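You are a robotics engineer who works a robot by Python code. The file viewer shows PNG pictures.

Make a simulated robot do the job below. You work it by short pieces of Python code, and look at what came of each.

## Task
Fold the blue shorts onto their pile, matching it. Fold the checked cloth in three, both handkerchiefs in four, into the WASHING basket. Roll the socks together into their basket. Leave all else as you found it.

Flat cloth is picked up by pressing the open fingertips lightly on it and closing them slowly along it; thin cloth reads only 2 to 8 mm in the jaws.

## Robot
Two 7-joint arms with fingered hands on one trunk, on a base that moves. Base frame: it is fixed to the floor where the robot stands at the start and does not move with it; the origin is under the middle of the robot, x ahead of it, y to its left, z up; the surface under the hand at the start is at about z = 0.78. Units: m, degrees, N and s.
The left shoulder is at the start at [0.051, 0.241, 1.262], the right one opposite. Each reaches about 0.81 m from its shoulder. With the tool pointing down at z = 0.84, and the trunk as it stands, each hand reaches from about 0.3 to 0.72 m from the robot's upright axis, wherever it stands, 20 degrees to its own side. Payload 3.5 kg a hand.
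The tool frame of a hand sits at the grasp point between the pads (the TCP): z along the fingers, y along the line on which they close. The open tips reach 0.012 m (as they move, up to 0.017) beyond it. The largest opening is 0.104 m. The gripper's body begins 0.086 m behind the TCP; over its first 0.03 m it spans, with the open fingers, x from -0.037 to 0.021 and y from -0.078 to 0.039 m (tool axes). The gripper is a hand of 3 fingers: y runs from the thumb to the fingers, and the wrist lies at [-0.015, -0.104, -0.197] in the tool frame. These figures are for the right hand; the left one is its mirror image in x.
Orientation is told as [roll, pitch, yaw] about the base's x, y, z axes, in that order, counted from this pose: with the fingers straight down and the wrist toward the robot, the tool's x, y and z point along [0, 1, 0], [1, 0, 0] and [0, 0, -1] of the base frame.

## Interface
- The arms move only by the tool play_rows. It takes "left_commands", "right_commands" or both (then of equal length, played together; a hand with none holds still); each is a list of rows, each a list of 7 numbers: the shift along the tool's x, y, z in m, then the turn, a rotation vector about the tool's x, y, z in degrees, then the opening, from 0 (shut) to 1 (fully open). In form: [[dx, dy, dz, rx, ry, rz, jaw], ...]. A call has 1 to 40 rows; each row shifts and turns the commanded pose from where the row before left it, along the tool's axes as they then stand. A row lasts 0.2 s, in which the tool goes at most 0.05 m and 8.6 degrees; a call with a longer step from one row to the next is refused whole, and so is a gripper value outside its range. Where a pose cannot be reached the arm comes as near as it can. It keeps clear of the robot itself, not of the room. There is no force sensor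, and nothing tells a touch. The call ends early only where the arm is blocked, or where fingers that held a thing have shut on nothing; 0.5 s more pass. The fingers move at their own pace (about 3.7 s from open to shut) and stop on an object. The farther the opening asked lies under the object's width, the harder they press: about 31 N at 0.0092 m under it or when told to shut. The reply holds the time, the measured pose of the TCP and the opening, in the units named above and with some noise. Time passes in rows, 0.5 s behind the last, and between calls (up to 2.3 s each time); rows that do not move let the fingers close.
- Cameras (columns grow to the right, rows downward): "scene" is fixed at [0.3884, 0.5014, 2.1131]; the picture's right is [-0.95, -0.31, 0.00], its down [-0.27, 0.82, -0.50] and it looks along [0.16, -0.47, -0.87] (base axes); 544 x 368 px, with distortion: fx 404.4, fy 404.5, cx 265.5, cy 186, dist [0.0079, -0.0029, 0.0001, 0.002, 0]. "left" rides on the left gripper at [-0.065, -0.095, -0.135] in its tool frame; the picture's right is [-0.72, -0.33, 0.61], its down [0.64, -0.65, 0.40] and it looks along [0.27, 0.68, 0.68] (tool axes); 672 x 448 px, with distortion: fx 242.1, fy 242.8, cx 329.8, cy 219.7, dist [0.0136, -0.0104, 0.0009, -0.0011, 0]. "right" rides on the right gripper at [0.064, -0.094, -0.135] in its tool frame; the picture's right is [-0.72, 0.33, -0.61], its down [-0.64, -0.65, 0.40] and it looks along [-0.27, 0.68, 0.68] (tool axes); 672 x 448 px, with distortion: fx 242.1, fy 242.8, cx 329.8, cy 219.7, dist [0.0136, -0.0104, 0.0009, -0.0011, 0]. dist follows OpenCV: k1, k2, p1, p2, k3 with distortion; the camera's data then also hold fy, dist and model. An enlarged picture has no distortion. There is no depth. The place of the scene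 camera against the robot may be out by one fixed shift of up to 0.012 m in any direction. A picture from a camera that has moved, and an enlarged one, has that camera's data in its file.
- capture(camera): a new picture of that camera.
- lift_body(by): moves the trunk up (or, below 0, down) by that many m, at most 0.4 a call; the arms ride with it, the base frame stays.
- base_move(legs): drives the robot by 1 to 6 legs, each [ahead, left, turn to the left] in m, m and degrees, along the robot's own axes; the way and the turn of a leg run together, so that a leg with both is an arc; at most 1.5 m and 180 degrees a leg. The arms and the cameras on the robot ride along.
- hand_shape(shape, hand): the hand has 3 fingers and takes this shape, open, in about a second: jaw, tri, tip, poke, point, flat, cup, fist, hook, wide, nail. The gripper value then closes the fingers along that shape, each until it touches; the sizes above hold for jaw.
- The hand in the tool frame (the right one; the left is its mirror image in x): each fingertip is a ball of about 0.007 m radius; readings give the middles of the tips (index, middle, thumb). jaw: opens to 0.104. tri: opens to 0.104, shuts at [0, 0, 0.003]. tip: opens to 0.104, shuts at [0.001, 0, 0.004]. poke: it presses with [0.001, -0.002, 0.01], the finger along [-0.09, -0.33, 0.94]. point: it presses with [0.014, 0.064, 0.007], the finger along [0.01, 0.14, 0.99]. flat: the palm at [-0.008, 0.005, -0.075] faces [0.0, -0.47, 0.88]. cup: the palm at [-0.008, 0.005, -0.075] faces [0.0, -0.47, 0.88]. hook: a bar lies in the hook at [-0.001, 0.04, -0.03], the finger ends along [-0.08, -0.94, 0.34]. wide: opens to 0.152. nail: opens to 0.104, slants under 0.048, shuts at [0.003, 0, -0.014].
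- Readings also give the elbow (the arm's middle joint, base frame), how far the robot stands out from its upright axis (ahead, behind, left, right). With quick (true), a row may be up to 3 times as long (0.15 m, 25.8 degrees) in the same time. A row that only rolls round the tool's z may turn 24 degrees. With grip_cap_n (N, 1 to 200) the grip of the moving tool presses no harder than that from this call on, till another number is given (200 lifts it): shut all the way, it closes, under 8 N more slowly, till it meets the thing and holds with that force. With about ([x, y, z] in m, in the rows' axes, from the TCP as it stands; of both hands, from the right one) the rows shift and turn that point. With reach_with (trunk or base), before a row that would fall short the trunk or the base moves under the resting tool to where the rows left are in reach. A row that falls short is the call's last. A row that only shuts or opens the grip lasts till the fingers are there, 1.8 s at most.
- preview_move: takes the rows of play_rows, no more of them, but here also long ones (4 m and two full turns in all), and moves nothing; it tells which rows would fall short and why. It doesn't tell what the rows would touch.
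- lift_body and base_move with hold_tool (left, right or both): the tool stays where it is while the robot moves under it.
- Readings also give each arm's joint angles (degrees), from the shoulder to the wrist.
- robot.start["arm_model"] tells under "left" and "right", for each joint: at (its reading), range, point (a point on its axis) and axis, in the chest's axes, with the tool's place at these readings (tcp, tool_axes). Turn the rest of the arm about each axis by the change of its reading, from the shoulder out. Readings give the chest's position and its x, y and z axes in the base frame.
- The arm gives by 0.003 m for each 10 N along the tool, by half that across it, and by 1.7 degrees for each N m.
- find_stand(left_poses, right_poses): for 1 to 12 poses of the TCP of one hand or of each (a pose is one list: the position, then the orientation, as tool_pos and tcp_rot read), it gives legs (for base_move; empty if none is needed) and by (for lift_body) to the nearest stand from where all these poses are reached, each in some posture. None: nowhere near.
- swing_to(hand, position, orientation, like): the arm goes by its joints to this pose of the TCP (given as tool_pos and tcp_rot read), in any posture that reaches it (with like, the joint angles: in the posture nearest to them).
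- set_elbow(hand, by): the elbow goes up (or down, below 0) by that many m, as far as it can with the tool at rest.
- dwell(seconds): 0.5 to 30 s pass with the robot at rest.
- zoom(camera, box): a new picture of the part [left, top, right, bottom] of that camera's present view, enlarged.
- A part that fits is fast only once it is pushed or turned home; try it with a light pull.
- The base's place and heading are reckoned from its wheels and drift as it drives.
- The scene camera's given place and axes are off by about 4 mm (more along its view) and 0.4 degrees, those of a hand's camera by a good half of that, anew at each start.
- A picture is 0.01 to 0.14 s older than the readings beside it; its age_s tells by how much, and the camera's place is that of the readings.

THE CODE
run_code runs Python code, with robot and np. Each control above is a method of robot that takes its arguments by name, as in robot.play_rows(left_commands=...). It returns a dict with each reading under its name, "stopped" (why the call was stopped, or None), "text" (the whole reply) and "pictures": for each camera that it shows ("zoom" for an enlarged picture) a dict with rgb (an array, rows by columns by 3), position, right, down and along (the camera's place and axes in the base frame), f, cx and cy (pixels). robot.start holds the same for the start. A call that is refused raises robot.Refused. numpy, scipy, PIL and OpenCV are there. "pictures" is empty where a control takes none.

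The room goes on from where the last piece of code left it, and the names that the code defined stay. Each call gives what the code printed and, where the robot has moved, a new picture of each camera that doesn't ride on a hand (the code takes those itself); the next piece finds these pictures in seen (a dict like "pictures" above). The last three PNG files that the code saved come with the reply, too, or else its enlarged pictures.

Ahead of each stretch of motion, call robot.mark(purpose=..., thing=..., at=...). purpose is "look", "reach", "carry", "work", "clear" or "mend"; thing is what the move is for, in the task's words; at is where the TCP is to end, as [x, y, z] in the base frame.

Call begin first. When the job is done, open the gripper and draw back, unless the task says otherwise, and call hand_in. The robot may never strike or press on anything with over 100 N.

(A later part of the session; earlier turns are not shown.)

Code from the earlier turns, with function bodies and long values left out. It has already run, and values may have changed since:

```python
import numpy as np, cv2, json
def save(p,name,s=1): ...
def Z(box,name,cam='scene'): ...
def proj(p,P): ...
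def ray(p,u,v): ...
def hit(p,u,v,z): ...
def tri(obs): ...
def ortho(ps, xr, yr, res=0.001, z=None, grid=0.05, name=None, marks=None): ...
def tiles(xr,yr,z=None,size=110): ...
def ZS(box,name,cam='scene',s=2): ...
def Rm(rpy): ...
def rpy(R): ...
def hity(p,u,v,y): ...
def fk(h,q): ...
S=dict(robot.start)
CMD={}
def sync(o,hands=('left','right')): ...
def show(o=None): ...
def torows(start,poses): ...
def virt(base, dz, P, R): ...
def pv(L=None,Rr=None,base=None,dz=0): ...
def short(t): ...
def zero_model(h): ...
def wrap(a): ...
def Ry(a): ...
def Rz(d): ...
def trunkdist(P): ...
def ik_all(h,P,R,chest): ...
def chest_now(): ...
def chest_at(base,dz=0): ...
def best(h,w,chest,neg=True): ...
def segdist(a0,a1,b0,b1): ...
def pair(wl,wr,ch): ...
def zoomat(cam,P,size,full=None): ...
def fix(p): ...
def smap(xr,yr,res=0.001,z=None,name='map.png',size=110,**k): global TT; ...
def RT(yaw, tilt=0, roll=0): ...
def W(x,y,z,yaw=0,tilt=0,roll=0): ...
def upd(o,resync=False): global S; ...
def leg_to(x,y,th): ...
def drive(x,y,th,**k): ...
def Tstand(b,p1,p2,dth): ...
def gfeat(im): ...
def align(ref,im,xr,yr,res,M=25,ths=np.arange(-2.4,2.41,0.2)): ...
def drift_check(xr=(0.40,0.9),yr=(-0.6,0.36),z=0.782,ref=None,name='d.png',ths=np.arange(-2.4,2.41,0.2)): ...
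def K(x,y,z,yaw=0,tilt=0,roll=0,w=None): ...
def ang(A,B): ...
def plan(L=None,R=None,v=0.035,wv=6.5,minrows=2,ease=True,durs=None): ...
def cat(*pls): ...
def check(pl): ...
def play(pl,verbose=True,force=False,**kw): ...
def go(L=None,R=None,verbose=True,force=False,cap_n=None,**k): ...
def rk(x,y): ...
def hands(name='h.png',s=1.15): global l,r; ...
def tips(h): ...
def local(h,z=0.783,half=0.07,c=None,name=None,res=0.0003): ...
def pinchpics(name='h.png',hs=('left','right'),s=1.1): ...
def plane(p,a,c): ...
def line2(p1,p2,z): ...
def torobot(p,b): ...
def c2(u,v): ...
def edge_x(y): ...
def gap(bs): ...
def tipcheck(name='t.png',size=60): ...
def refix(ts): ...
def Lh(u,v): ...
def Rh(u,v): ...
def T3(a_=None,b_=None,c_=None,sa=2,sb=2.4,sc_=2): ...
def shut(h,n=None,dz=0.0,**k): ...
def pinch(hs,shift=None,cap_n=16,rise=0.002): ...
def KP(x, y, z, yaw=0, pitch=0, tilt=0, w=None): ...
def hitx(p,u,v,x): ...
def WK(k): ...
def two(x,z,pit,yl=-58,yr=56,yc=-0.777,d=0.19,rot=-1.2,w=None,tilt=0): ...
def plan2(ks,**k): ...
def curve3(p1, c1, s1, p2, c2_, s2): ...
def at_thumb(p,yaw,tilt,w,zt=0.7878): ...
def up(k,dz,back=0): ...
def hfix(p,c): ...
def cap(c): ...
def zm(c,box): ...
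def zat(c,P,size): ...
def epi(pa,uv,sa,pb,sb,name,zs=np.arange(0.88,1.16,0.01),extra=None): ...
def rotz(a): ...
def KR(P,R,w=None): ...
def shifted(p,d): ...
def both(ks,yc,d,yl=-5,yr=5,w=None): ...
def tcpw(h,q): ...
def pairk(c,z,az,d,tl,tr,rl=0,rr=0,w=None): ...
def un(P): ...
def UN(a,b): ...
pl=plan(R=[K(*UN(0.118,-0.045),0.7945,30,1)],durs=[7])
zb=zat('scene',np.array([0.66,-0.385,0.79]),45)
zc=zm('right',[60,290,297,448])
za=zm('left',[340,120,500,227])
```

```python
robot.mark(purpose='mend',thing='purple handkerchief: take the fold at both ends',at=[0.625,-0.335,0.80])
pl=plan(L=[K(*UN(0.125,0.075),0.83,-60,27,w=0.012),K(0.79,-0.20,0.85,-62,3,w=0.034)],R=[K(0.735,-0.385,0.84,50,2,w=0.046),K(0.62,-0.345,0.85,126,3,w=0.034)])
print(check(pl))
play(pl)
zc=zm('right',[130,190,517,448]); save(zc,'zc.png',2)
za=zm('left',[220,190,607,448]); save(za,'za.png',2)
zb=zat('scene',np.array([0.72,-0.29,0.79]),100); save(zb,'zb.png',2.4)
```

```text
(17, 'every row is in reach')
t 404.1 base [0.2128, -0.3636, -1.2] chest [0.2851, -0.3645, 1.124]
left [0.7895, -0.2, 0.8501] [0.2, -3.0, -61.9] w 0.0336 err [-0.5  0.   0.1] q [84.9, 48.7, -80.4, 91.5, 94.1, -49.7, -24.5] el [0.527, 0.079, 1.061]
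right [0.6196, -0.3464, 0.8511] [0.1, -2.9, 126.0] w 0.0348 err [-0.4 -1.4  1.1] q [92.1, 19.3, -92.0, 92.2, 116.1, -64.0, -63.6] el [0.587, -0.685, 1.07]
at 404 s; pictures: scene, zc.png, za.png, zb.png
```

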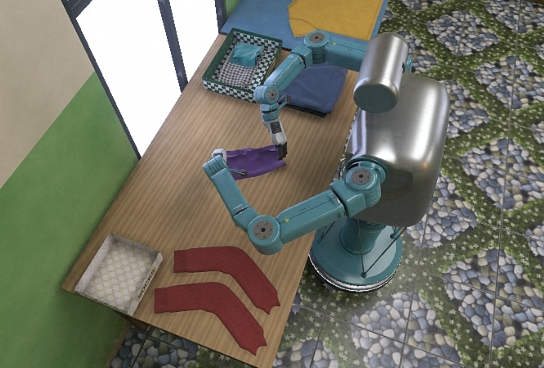

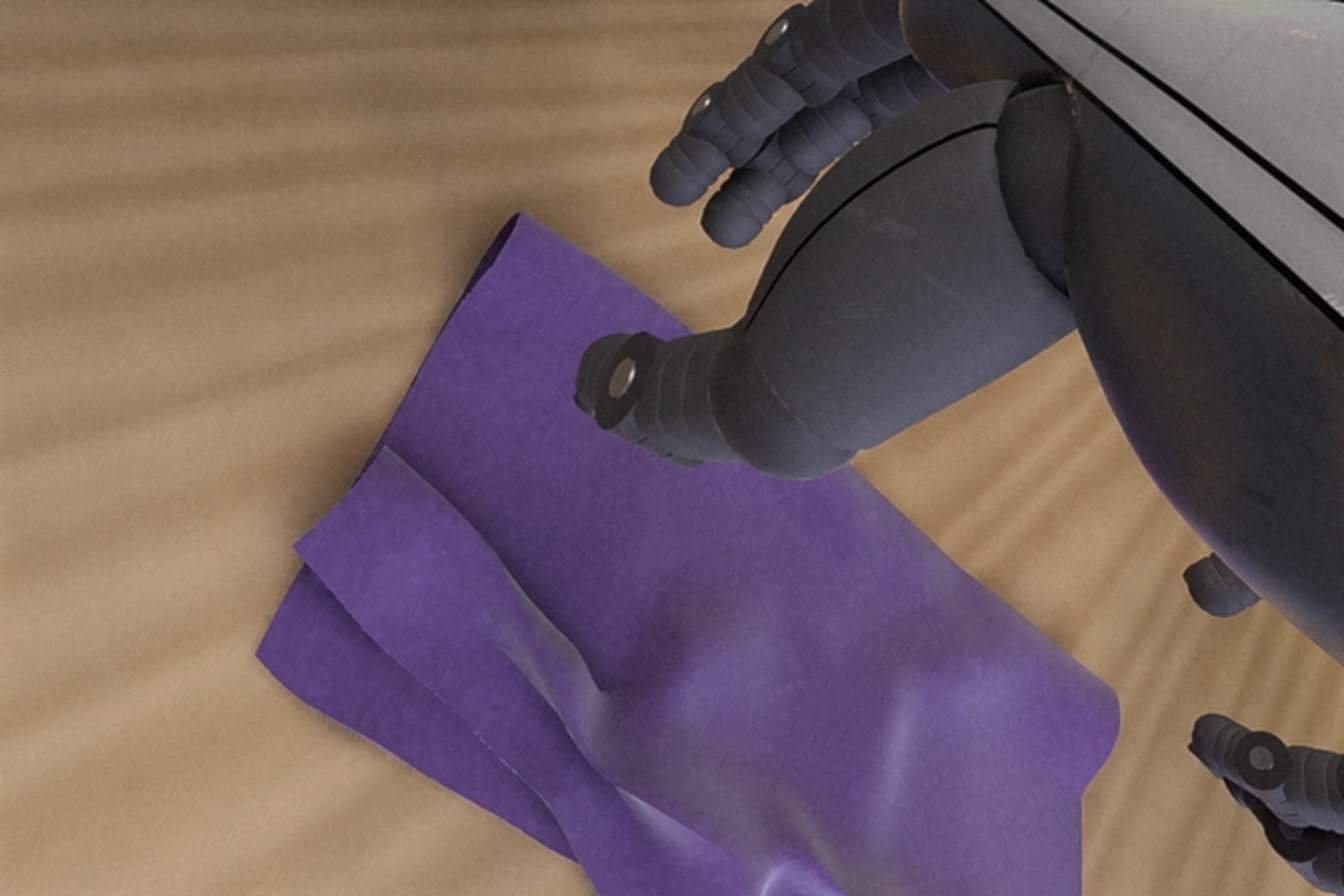

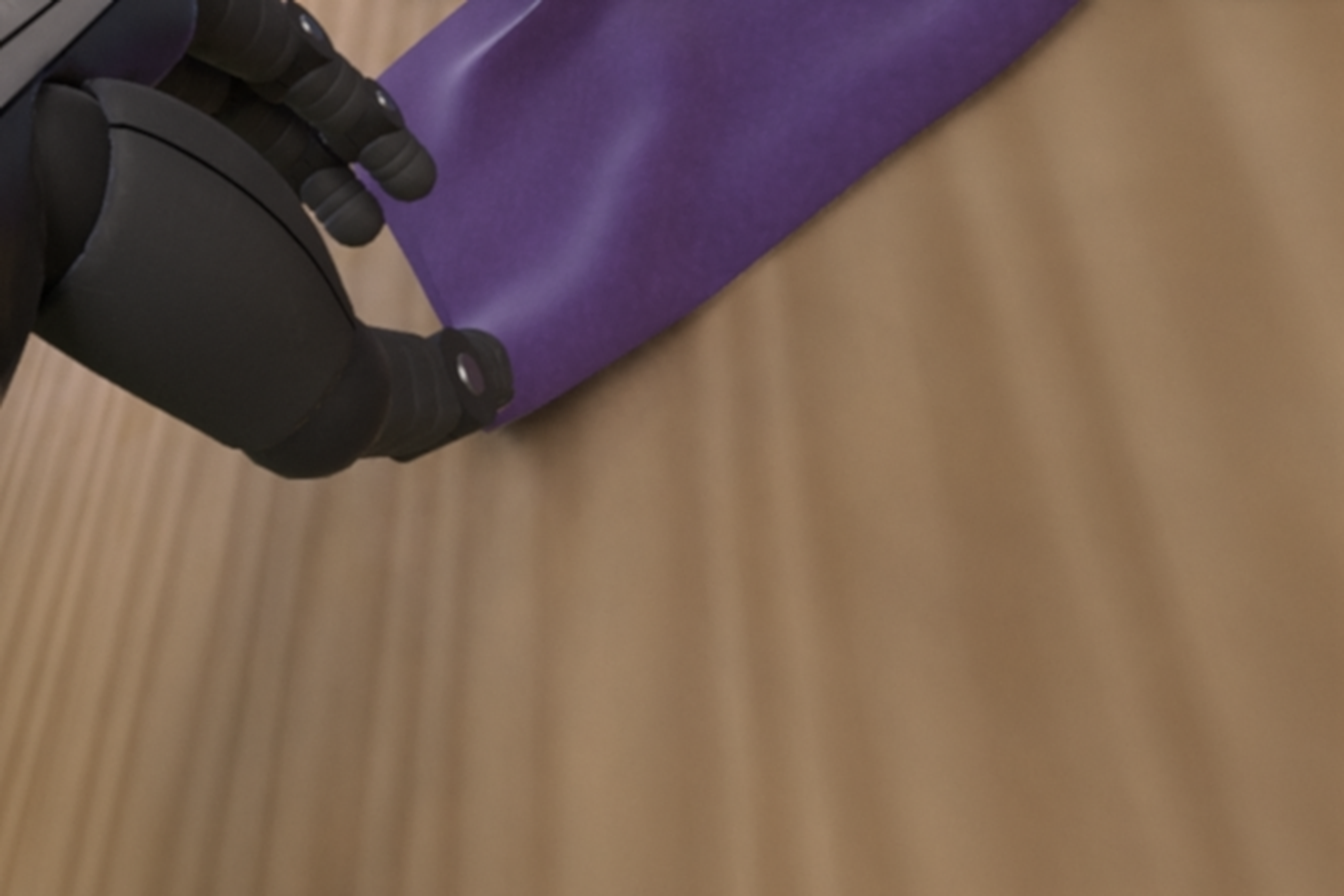

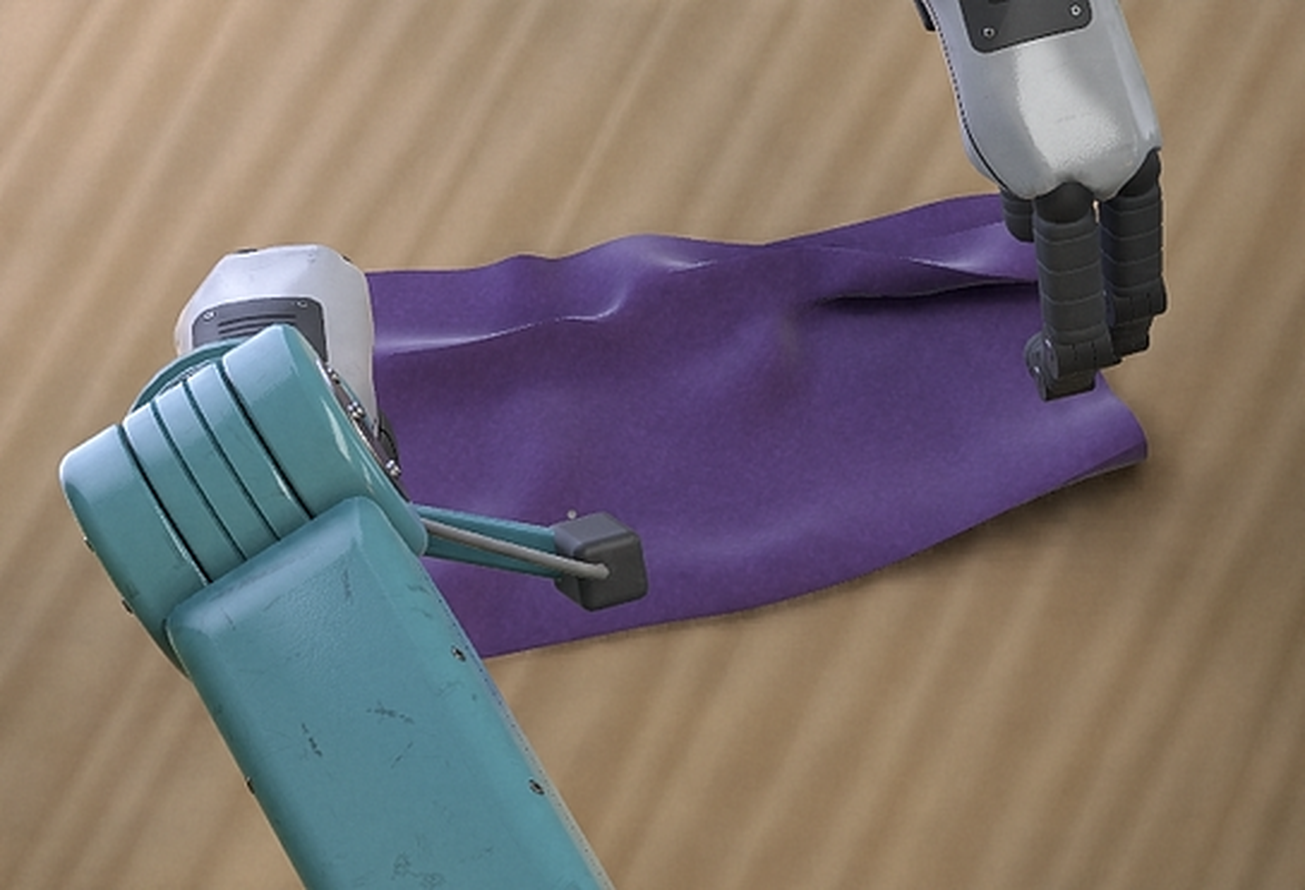

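```python
P,e=T3(None,(1147,452),(520,212)); print('near roll end',np.round(P,3),un(P),e)
P,e=T3((495,430),None,(1113,692)); print('far roll end outer',np.round(P,3),un(P),e)
P,e=T3((447,328),None,(1085,790)); print('far roll end inner',np.round(P,3),un(P),e)
print('far',[un(hit(zc,1119/2,730/2,z)) for z in (0.79,0.795,0.80)])
print('near bottom corner',un(hit(zc,256/2,655/2,0.782)),'top corner',un(hit(zc,293/2,547/2,0.792)))
ortho([cap('right')],(0.54,0.90),(-0.46,-0.14),0.0004,0.792,name='m2.png')
ortho([cap('left')],(0.54,0.90),(-0.46,-0.14),0.0004,0.790,name='m3.png')
```

```text
near roll end [ 0.586 -0.335  0.792] [-0.007  0.072  0.792] [0.2 0.2]
far roll end outer [ 0.809 -0.178  0.79 ] [0.265 0.096 0.79 ] [1.9 1.9]
far roll end inner [ 0.826 -0.208  0.784] [0.264 0.063 0.784] [1.6 1.6]
far [array([0.272, 0.086, 0.79 ]), array([0.263, 0.082, 0.795]), array([0.255, 0.078, 0.8  ])]
near bottom corner [ 0.008 -0.034  0.782] top corner [-0.001 -0.019  0.792]
at 404 s; pictures: m2.png, m3.png
```

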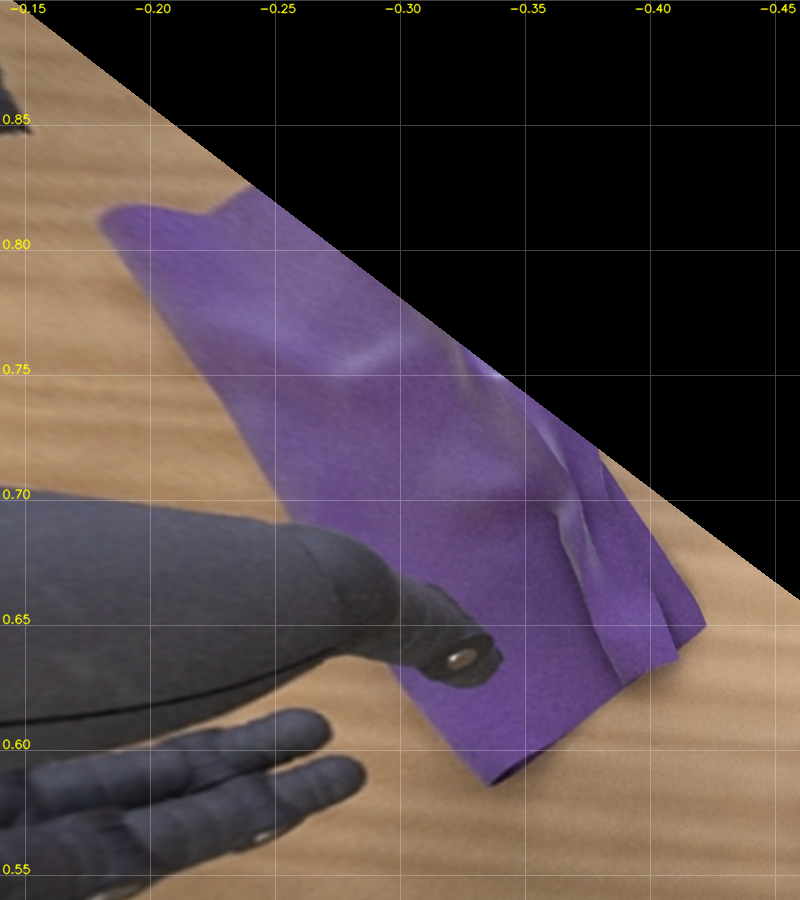

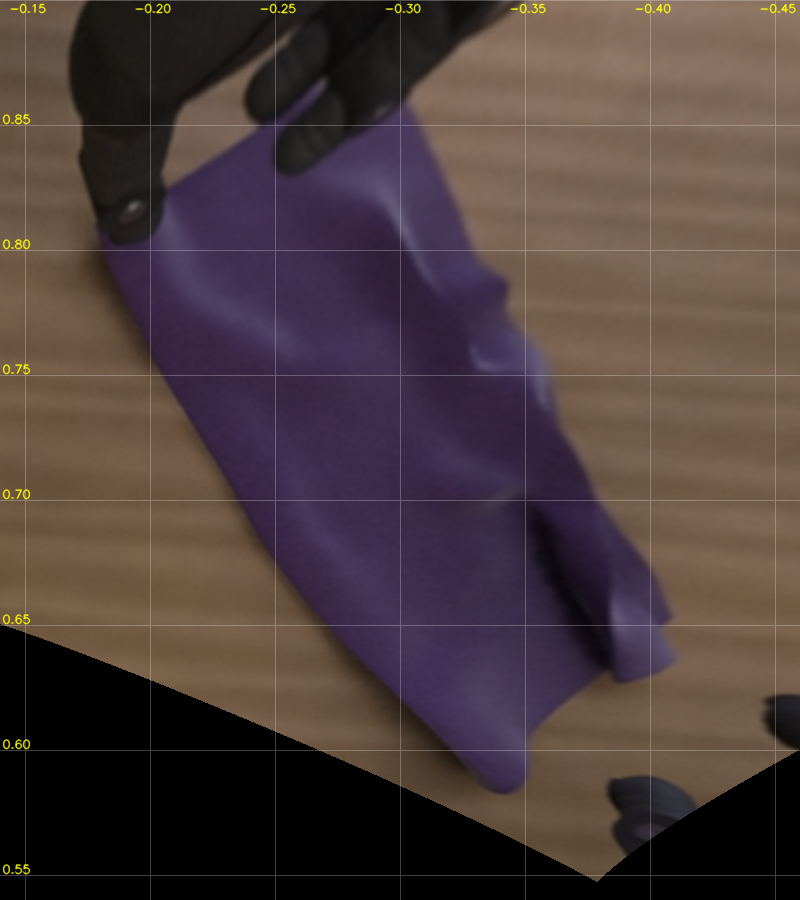

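```python
robot.mark(purpose='mend',thing='purple handkerchief: lift it to grip the corners anew',at=[0.613,-0.331,0.792])
pl=plan(R=[K(0.613,-0.330,0.81,129,1.5,w=0.036),K(0.613,-0.330,0.7912,129,1.5,w=0.036)],L=[K(0.785,-0.15,0.88,-45,2,-15),K(0.77,-0.12,0.91,-30,2,-30,w=0.03)],durs=[3,3])
play(pl)
pinch(['right'],None,16,0.0015)
print(tips('right'))
zc=zm('right',[130,190,517,448]); save(zc,'zc.png',1.6)
```

```text
t 406.4 base [0.2128, -0.3637, -1.2] chest [0.285, -0.3645, 1.1241]
left [0.7694, -0.1197, 0.909] [-29.8, -2.0, -30.2] w 0.0307 err [-0.6  0.3 -1. ] q [83.5, 63.8, -74.6, 90.0, 115.5, -52.3, -6.0] el [0.468, 0.131, 1.078]
right [0.6123, -0.3319, 0.7929] [0.2, -1.6, 128.9] w 0.0357 err [-0.7 -1.9  1.7] q [87.3, 14.5, -96.1, 86.8, 112.7, -61.4, -68.5] el [0.587, -0.66, 1.043]
t 409.3 base [0.2128, -0.3637, -1.2] chest [0.2851, -0.3644, 1.1241]
left [0.7696, -0.1197, 0.9093] [-29.7, -2.0, -30.2] w 0.0307 err [-0.4  0.3 -0.7] q [83.5, 63.8, -74.6, 90.1, 115.4, -52.3, -5.9] el [0.468, 0.131, 1.078]
right [0.6121, -0.3318, 0.7936] [0.2, -1.7, 129.0] w 0.0061 err [-0.9 -1.8  0.9] q [87.4, 14.6, -96.0, 86.9, 112.8, -61.4, -68.5] el [0.587, -0.66, 1.043]
right [[0.0065, 0.0088, 0.0043], [-0.0109, 0.0068, 0.0027], [0.0017, -0.0052, 0.0009]]
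[[ 0.6014 -0.329   0.7896]
 [ 0.6162 -0.3196  0.7911]
 [ 0.614  -0.3369  0.7926]]
at 409 s; pictures: scene, zc.png
```

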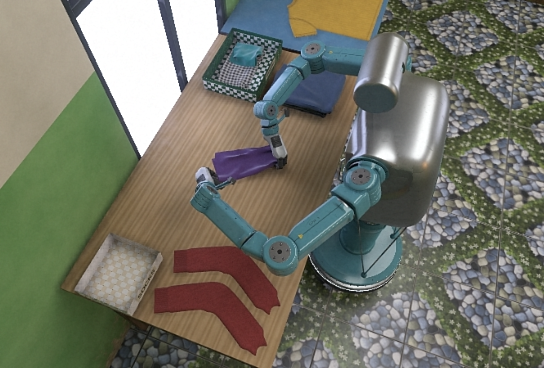

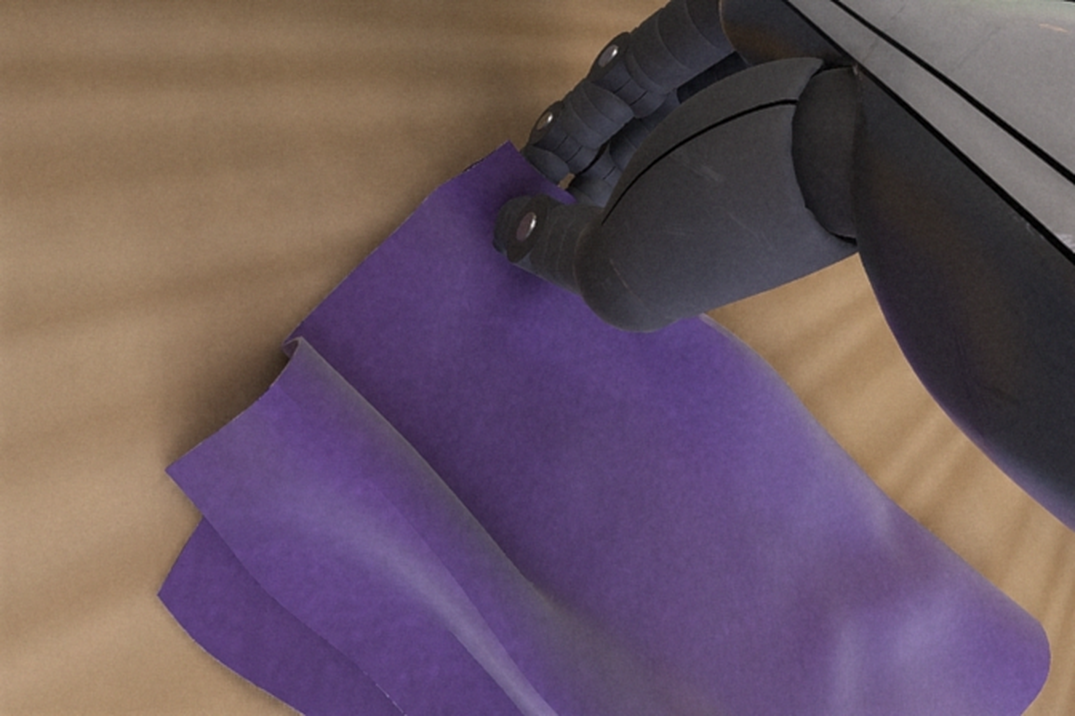

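```python
pl=plan(R=[K(0.635,-0.32,0.88,120,3),K(0.69,-0.31,1.02,85,8),K(0.73,-0.32,1.10,45,12),K(0.74,-0.32,1.12,15,15)],v=0.03)
print(check(pl))
play(pl)
robot.dwell(seconds=0.5)
print(tips('right'))
Pp=np.array([0.74,-0.31,0.98])
zb=zat('scene',Pp,125); save(zb,'zb.png',2.4)
zc=zat('right',Pp,400); save(zc,'zc.png',2)
za=zat('left',Pp,420); save(za,'za.png',2)
```

```text
(21, 'every row is in reach')
t 414.0 base [0.2128, -0.3637, -1.2] chest [0.2853, -0.3644, 1.1231]
left [0.7694, -0.1197, 0.9095] [-29.7, -2.0, -30.2] w 0.0307 err [-0.6  0.3 -0.5] q [83.7, 63.9, -74.6, 90.2, 115.4, -52.4, -5.7] el [0.469, 0.131, 1.077]
right [0.7402, -0.32, 1.1208] [-0.2, -15.2, 15.1] w 0.0041 err [0.2 0.  0.8] q [145.4, 11.0, -105.5, 101.6, 78.4, -62.3, 82.9] el [0.522, -0.641, 1.321]
[[ 0.7478 -0.3112  1.1189]
 [ 0.7492 -0.3287  1.1202]
 [ 0.7362 -0.319   1.1188]]
at 416 s; pictures: scene, zb.png, zc.png, za.png
```

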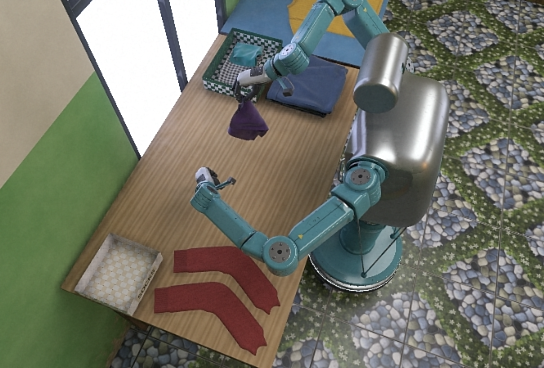

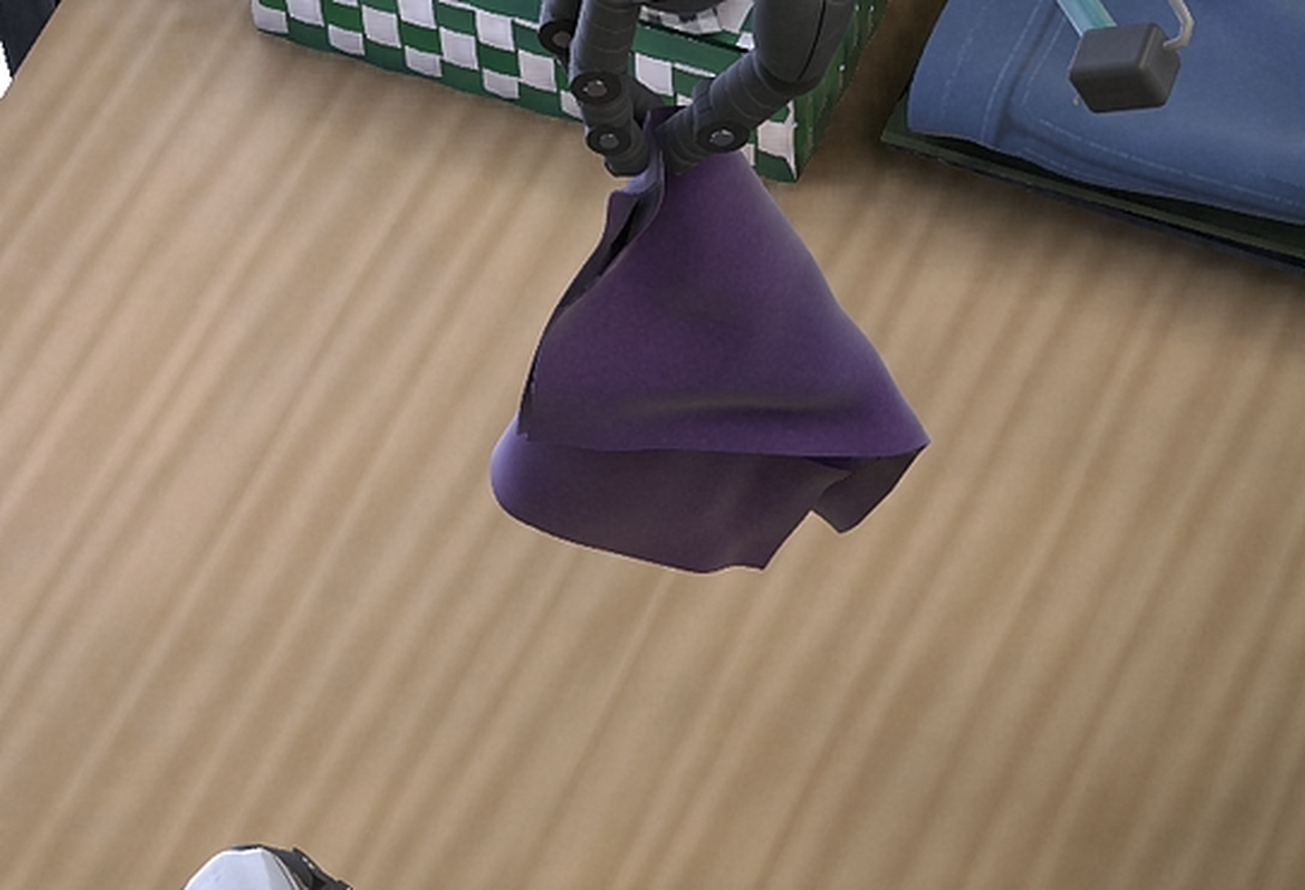

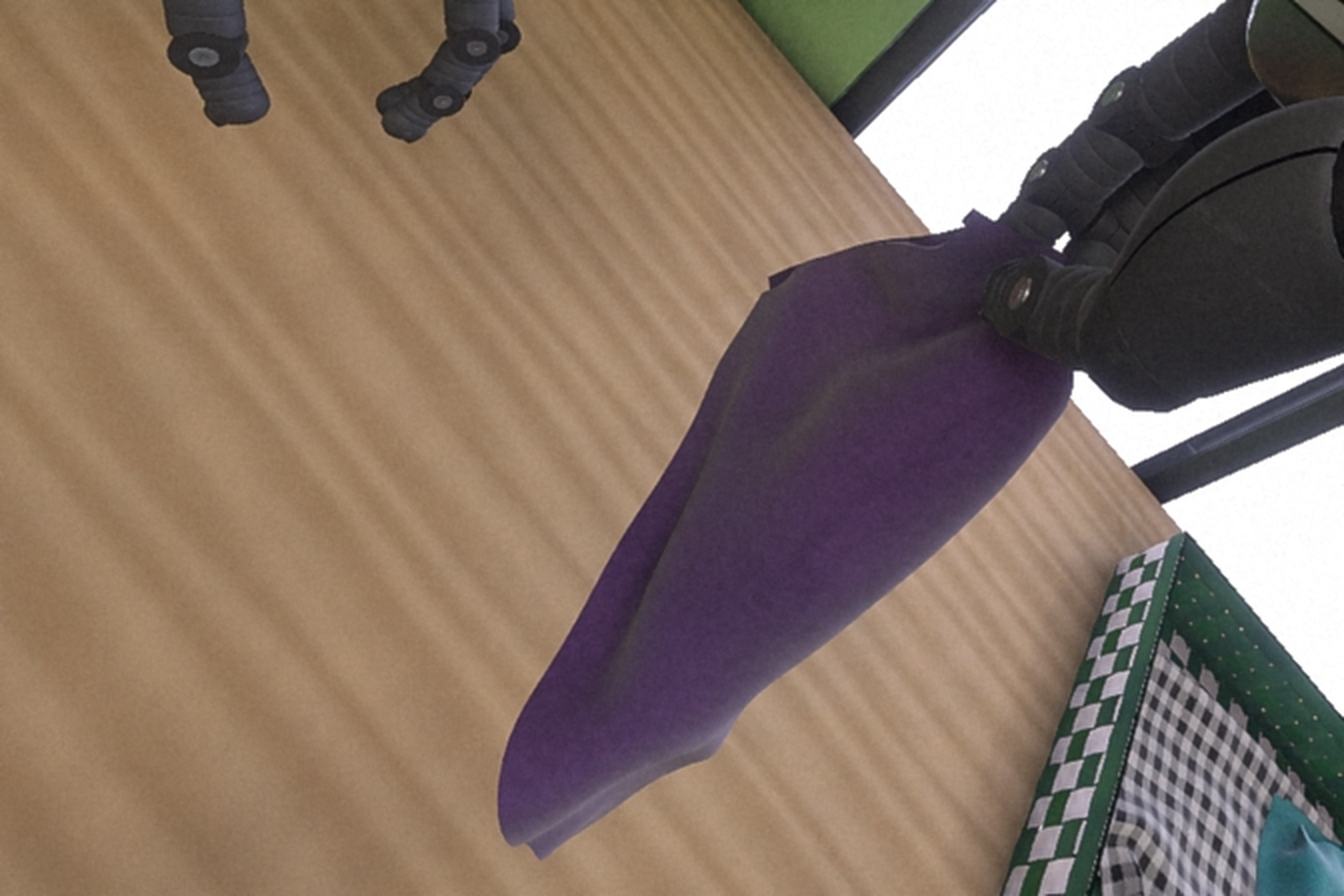

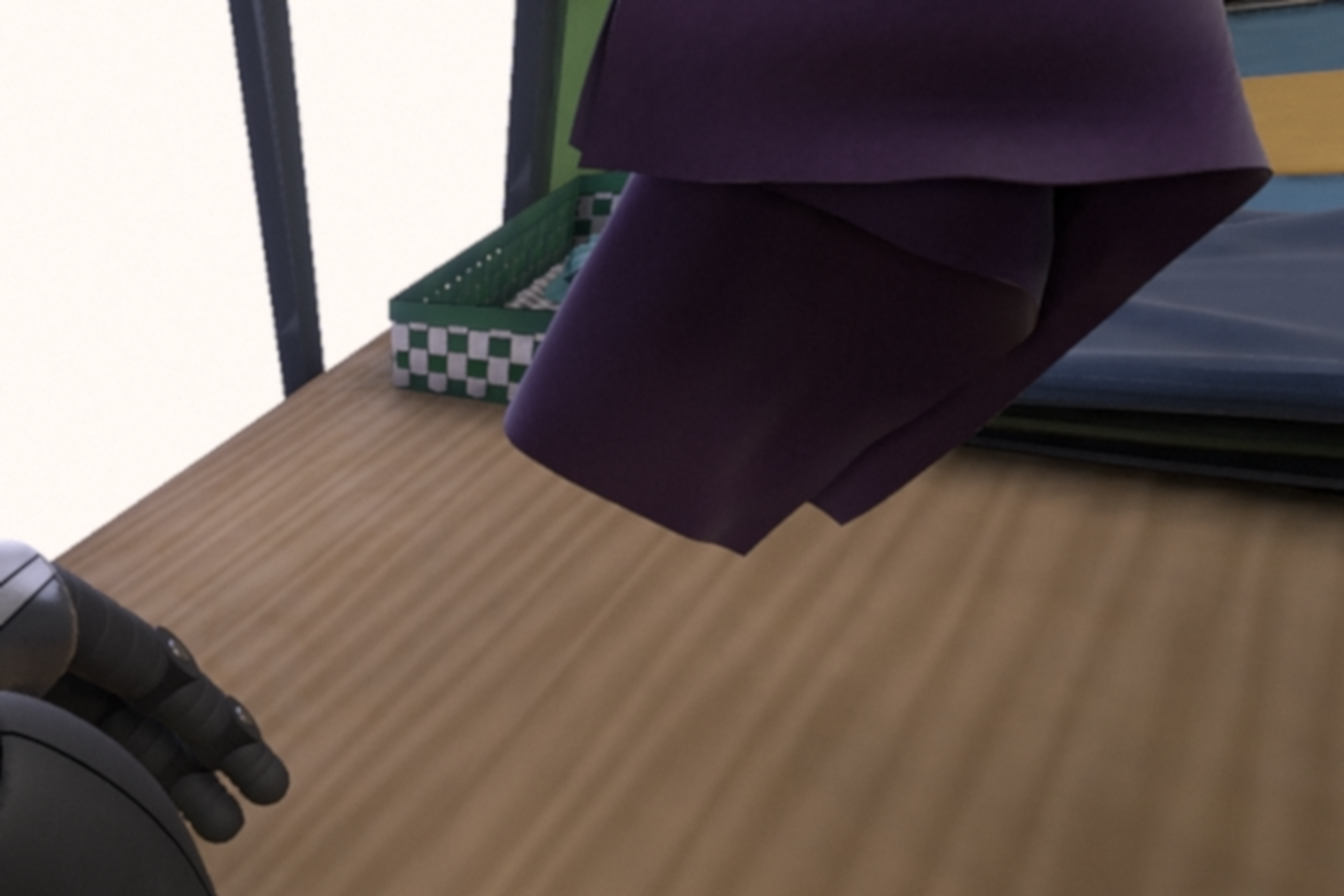

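```python
Pa,e=T3((578,165),(527,437),(765,293)); print('outer',Pa,e)
Pb,e=T3((570,143),(518,432),(769,278)); print('inner',Pb,e)
print(T3((578,165),(527,437),None),T3((570,143),(518,432),None))
print(np.linalg.norm(Pa-CMD['right'][0]))
e1=curve3(zb,[(527,437),(600,446),(700,452),(800,458),(880,456),(930,442)],2.4,za,[(578,165),(680,178),(780,184),(900,180),(1050,185),(1200,172),(1270,172)],2); print(e1)
e2=curve3(zb,[(527,437),(533,390),(545,340),(570,300),(620,255)],2.4,zc,[(765,293),(795,268),(850,248),(900,240),(945,243)],2); print(e2)
print('far corners',T3((745,555),(765,568),None),T3((843,523),(843,532),None),'fold end',T3((505,432),(492,475),None))
```

```text
outer [ 0.7787 -0.2807  1.0074] [0.8 1.1 0.5]
inner [ 0.7802 -0.2779  1.0124] [0.8 1.  0.3]
(array([ 0.7788, -0.2814,  1.0068]), array([0.9, 0.9])) (array([ 0.7804, -0.2787,  1.012 ]), array([0.8, 0.8]))
0.1253831727146829
[[ 0.7776 -0.2819  1.0062  0.1753]
 [ 0.7556 -0.2899  1.0008  0.0385]
 [ 0.7247 -0.3015  0.9962  0.0857]
 [ 0.6937 -0.313   0.9918  0.0421]
 [ 0.6692 -0.3235  0.9903  0.0658]
 [ 0.6563 -0.3372  0.9866  0.0491]]
[[ 0.7774 -0.2805  1.0089  0.5839]
 [ 0.7735 -0.2816  1.0327  0.0677]
 [ 0.7696 -0.2865  1.0539  0.0363]
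 [ 0.7612 -0.2904  1.0723  0.034 ]
 [ 0.7442 -0.2939  1.0964  0.035 ]]
far corners (array([ 0.7254, -0.3577,  0.8586]), array([0.7, 0.7])) (array([ 0.7007, -0.3741,  0.8701]), array([0.9, 0.9])) fold end (array([ 0.818 , -0.3326,  0.9069]), array([1.2, 1.2]))
at 416 s; pictures: none, as the robot has not moved
```

```python
PR0=np.array(CMD['right'][0]); PR=np.array([0.665,-0.33,1.12]); dy=15
def mv(P): return PR+rotz(dy)@(np.array(P)-PR0)
Pp=mv([0.755,-0.2908,1.025]); Rl=RT(-69+dy,-3,-63)
pre=Pp+0.003*Rl[:,1]-0.07*Rl[:,2]
print(Pp,pre,best('left',WK(KR(pre,Rl)),chest_now())[0])
robot.mark(purpose='reach',thing='purple handkerchief: both near corners',at=Pp.tolist())
pl=plan(R=[K(0.69,-0.327,1.12,25,15),K(*PR,15+dy,15)],L=[K(0.765,-0.19,0.99,-44,-1,-48,w=0.036),KR(pre,Rl,0.036)])
print(check(pl))
play(pl)
robot.dwell(seconds=0.5)
zb=zat('scene',Pp,70); save(zb,'zb.png',2.4)
zc=zat('right',Pp,240); save(zc,'zc.png',2)
za=zat('left',Pp,280); save(za,'za.png',2)
```

```text
[ 0.6719 -0.2979  1.025 ] [ 0.7251 -0.265   1.0566] 30.113989481328304
(9, 'every row is in reach')
t 418.3 base [0.2128, -0.3636, -1.2] chest [0.2854, -0.3645, 1.1237]
left [0.7239, -0.2655, 1.0555] [-62.7, 3.1, -54.1] w 0.0354 err [-1.2 -0.5 -1.1] q [92.7, 39.2, -69.9, 71.3, 142.0, -79.9, 2.2] el [0.563, 0.04, 1.09]
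right [0.6652, -0.3299, 1.1204] [-0.1, -14.8, 30.2] w 0.0041 err [0.2 0.1 0.4] q [147.0, 21.4, -100.7, 118.3, 79.2, -56.9, 78.2] el [0.506, -0.694, 1.323]
at 421 s; pictures: scene, zb.png, zc.png, za.png
```

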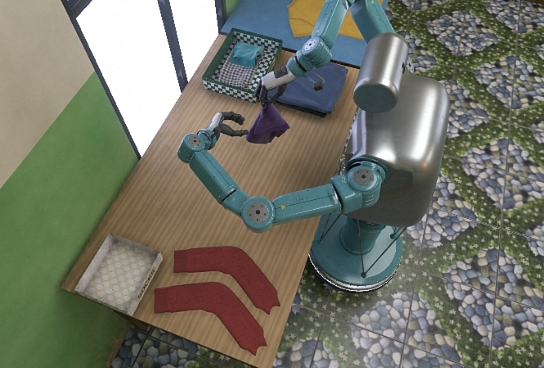

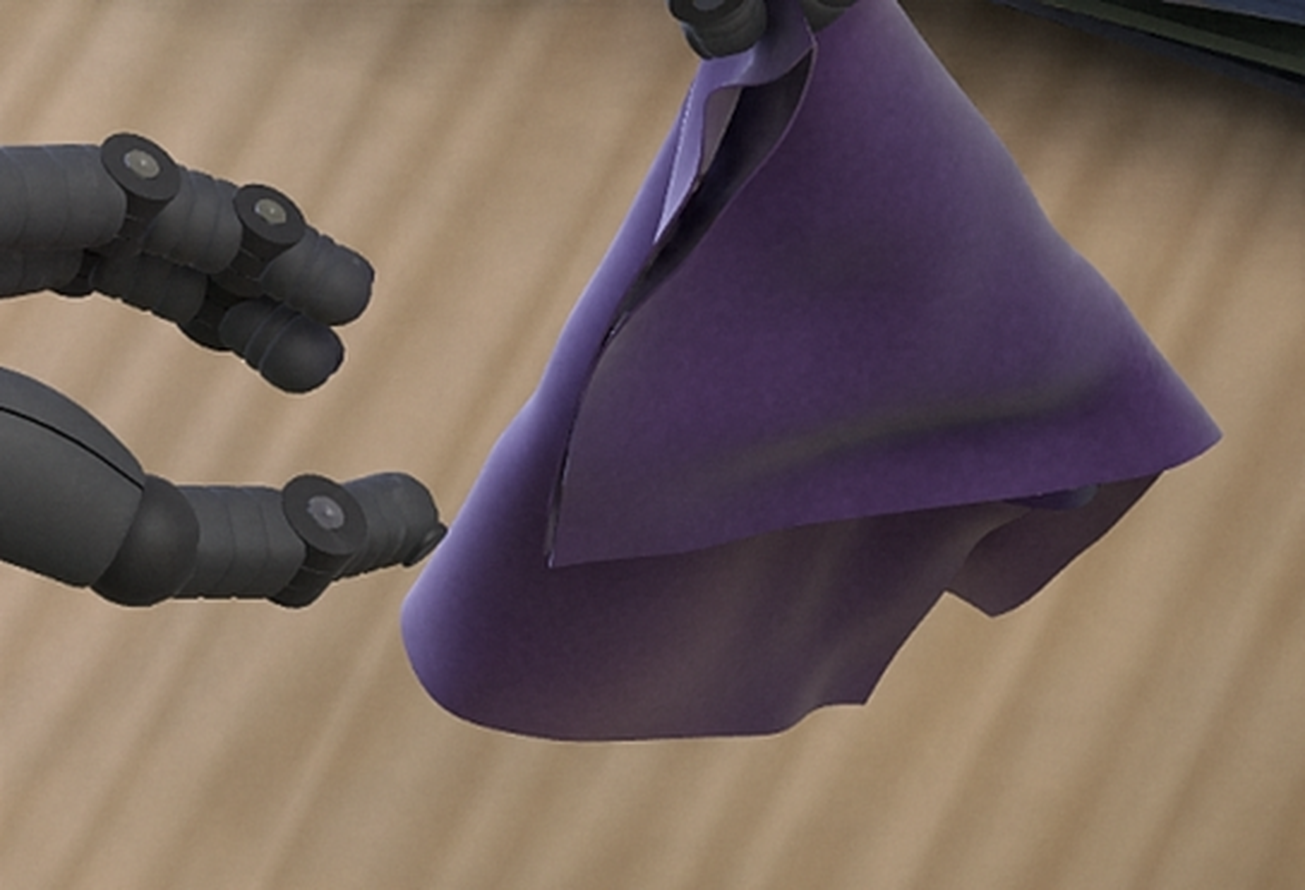

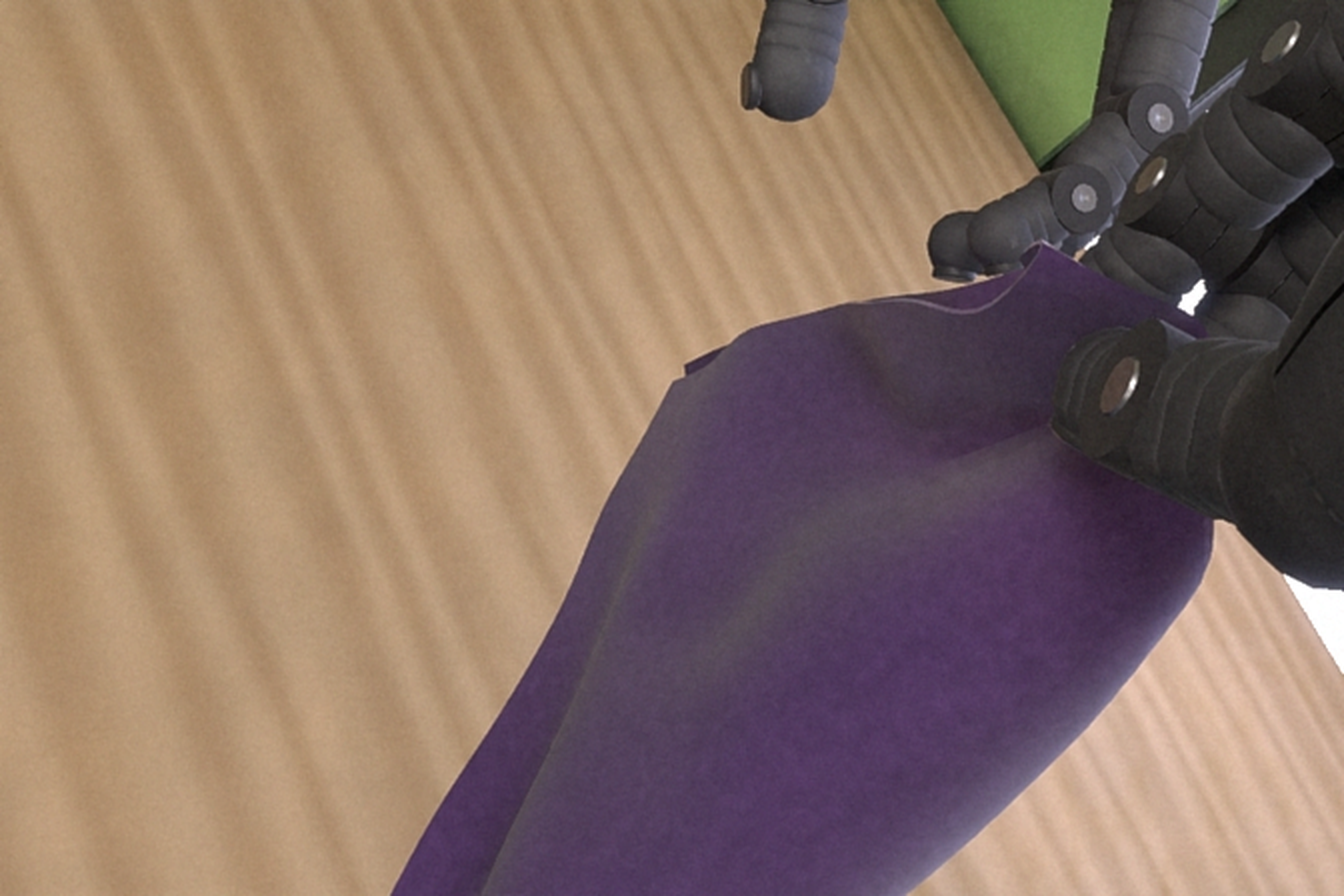

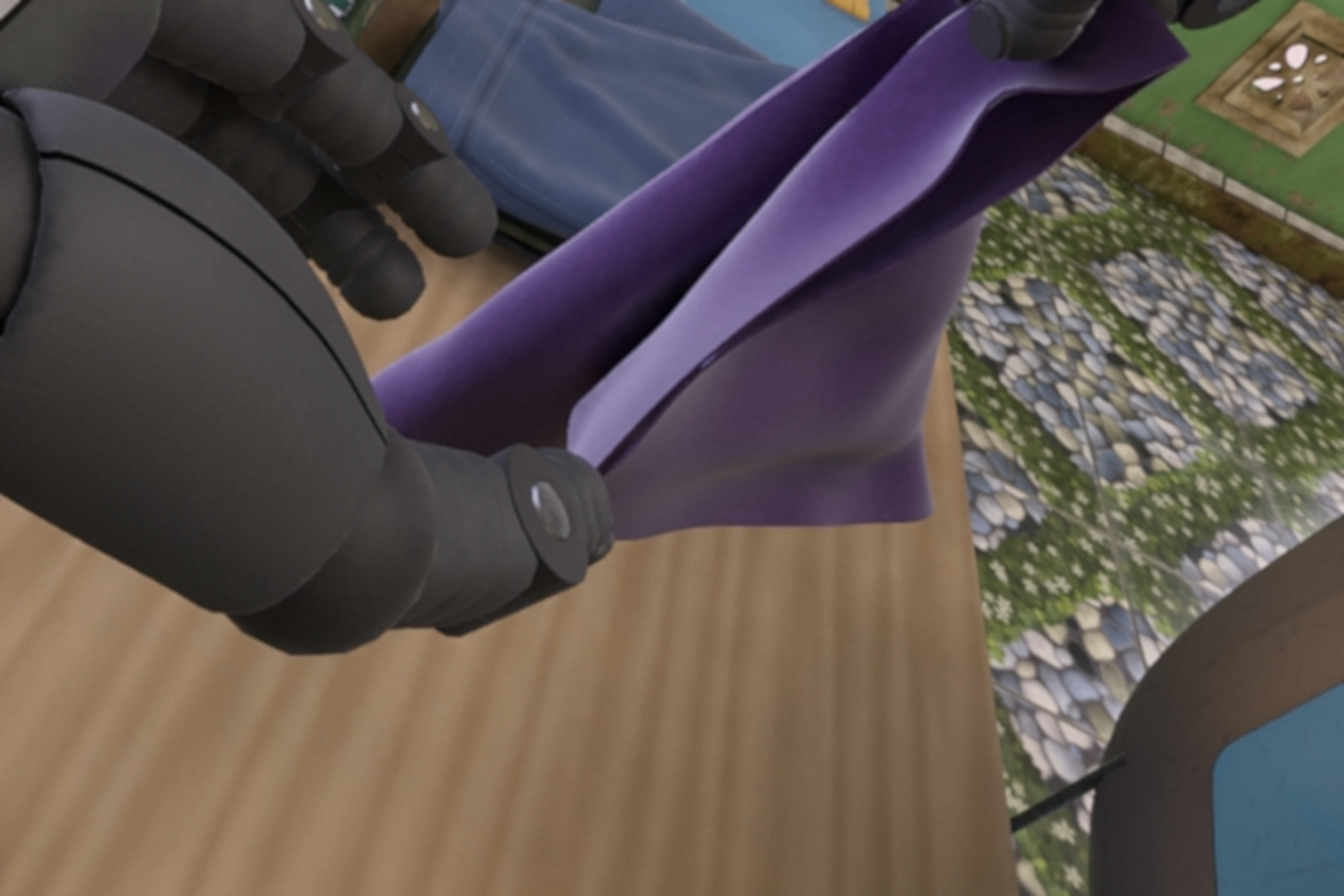

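```python
Pa,e=T3(None,(552,567),(672,380)); print(Pa,e)
Rl=RT(-34,-3,-63)
dirh=np.array([np.cos(np.radians(-122)),np.sin(np.radians(-122)),-0.18])
Pp=Pa+0.020*dirh+0.024*np.array([-0.12,-0.16,0.98])
print(Pp)
pl=plan(L=[KR(Pp-0.055*Rl[:,2],Rl,0.04),KR(Pp,Rl,0.04)],durs=[4,5])
print(check(pl))
play(pl)
zb=zat('scene',Pp,70); save(zb,'zb.png',1.8)
za=zat('left',Pp,260); save(za,'za.png',1.6)
```

```text
[ 0.6894 -0.2802  1.0077] [0.1 0.1]
[ 0.6759 -0.301   1.0276]
(11, 'every row is in reach')
t 423.9 base [0.2128, -0.3636, -1.2] chest [0.285, -0.3644, 1.1243]
left [0.6748, -0.3007, 1.0258] [-62.6, 2.8, -34.1] w 0.0389 err [-1.1  0.3 -1.8] q [87.6, 56.5, -74.3, 108.7, 129.9, -43.4, 23.8] el [0.501, 0.108, 1.082]
right [0.6651, -0.3298, 1.1205] [-0.1, -14.7, 30.2] w 0.0041 err [0.1 0.2 0.5] q [146.9, 21.3, -100.8, 118.3, 79.1, -56.9, 78.3] el [0.506, -0.693, 1.323]
at 424 s; pictures: scene, zb.png, za.png
```

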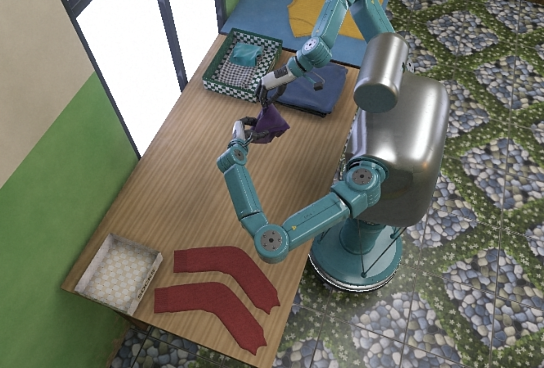

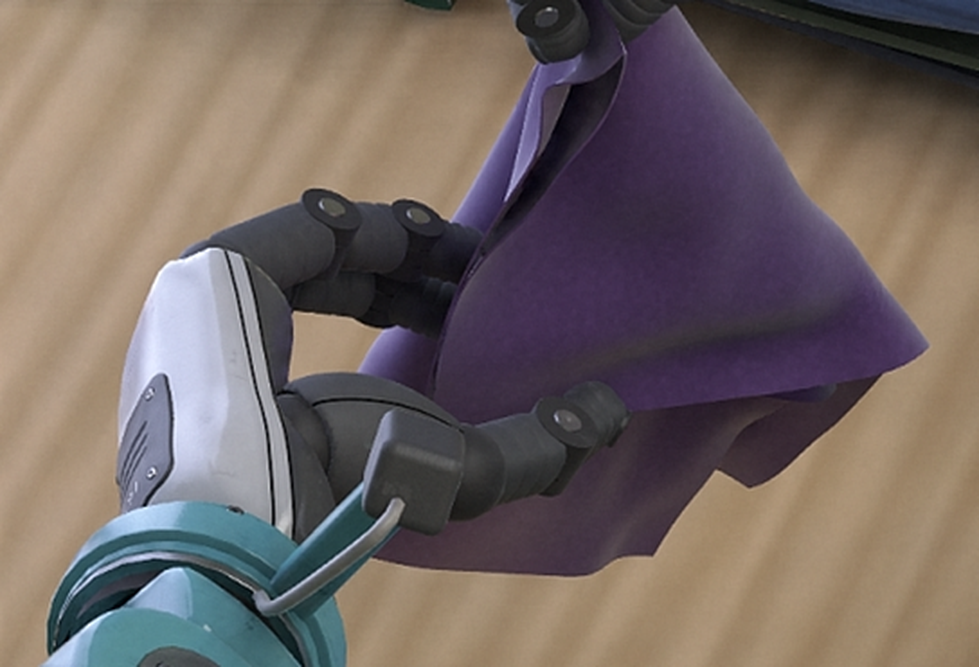

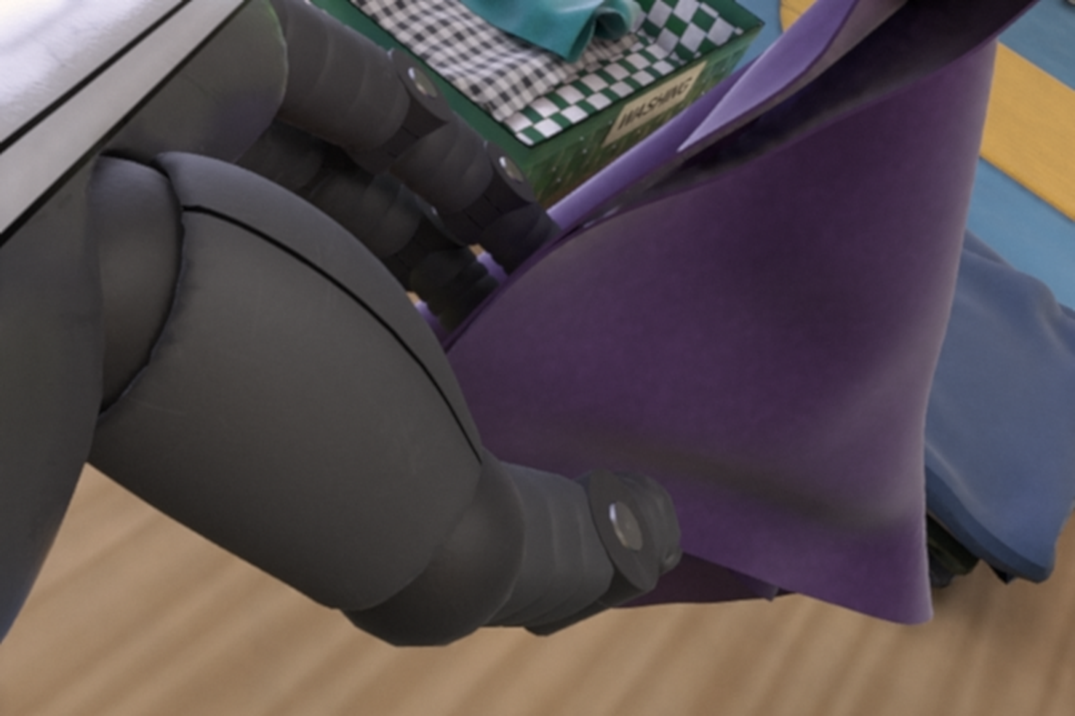

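```python
shut('left',n=6,cap_n=16)
t_=tips('left')
robot.mark(purpose='work',thing='purple handkerchief: hang the strip straight',at=[0.73,-0.26,1.10])
pl=plan(L=[K(0.70,-0.272,1.05,-24,2,-42),K(0.725,-0.26,1.08,-12,6,-22),K(0.735,-0.26,1.10,-3,8,-8)],
        R=[K(0.695,-0.342,1.12,20,12,22),K(0.723,-0.358,1.105,10,10,45),K(0.735,-0.361,1.10,3,8,62)])
print(check(pl))
play(pl)
robot.dwell(seconds=0.5)
print(tips('left'),tips('right'))
hands()
zb=zat('scene',np.array([0.735,-0.31,0.97]),130); save(zb,'zb.png',2.4)
```

```text
t 427.3 base [0.2128, -0.3637, -1.2] chest [0.285, -0.3644, 1.1243]
left [0.675, -0.3007, 1.0259] [-62.6, 2.8, -34.1] w 0.0075 err [-0.9  0.3 -1.7] q [87.6, 56.5, -74.3, 108.7, 129.9, -43.4, 23.8] el [0.501, 0.108, 1.082]
right [0.6651, -0.3298, 1.1204] [-0.1, -14.7, 30.1] w 0.0041 err [0.1 0.2 0.4] q [146.9, 21.3, -100.8, 118.3, 79.1, -56.9, 78.3] el [0.506, -0.693, 1.323]
left [[-0.006, 0.0079, 0.0024], [0.0112, 0.0086, 0.0019], [0.0, -0.0047, 0.0012]]
(12, 'every row is in reach')
t 430.4 base [0.2128, -0.3636, -1.2] chest [0.2853, -0.3643, 1.1241]
left [0.734, -0.2601, 1.0989] [-7.9, -8.5, -2.9] w 0.0052 err [-1.  -0.1 -1.1] q [128.2, 42.8, -88.8, 119.3, 73.7, -79.4, 80.4] el [0.53, 0.054, 1.228]
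right [0.7354, -0.3608, 1.1003] [61.8, -7.8, 3.3] w 0.0041 err [0.4 0.2 0.3] q [111.8, 45.7, -92.7, 120.1, 47.6, -28.0, 119.9] el [0.523, -0.806, 1.159]
[[ 0.7428 -0.2673  1.097 ]
 [ 0.7436 -0.2497  1.0949]
 [ 0.7301 -0.2591  1.0969]] [[ 0.7415 -0.354   1.1054]
 [ 0.7419 -0.3636  1.0913]
 [ 0.7313 -0.3597  1.0998]]
at 431 s; pictures: scene, h.png, zb.png
```

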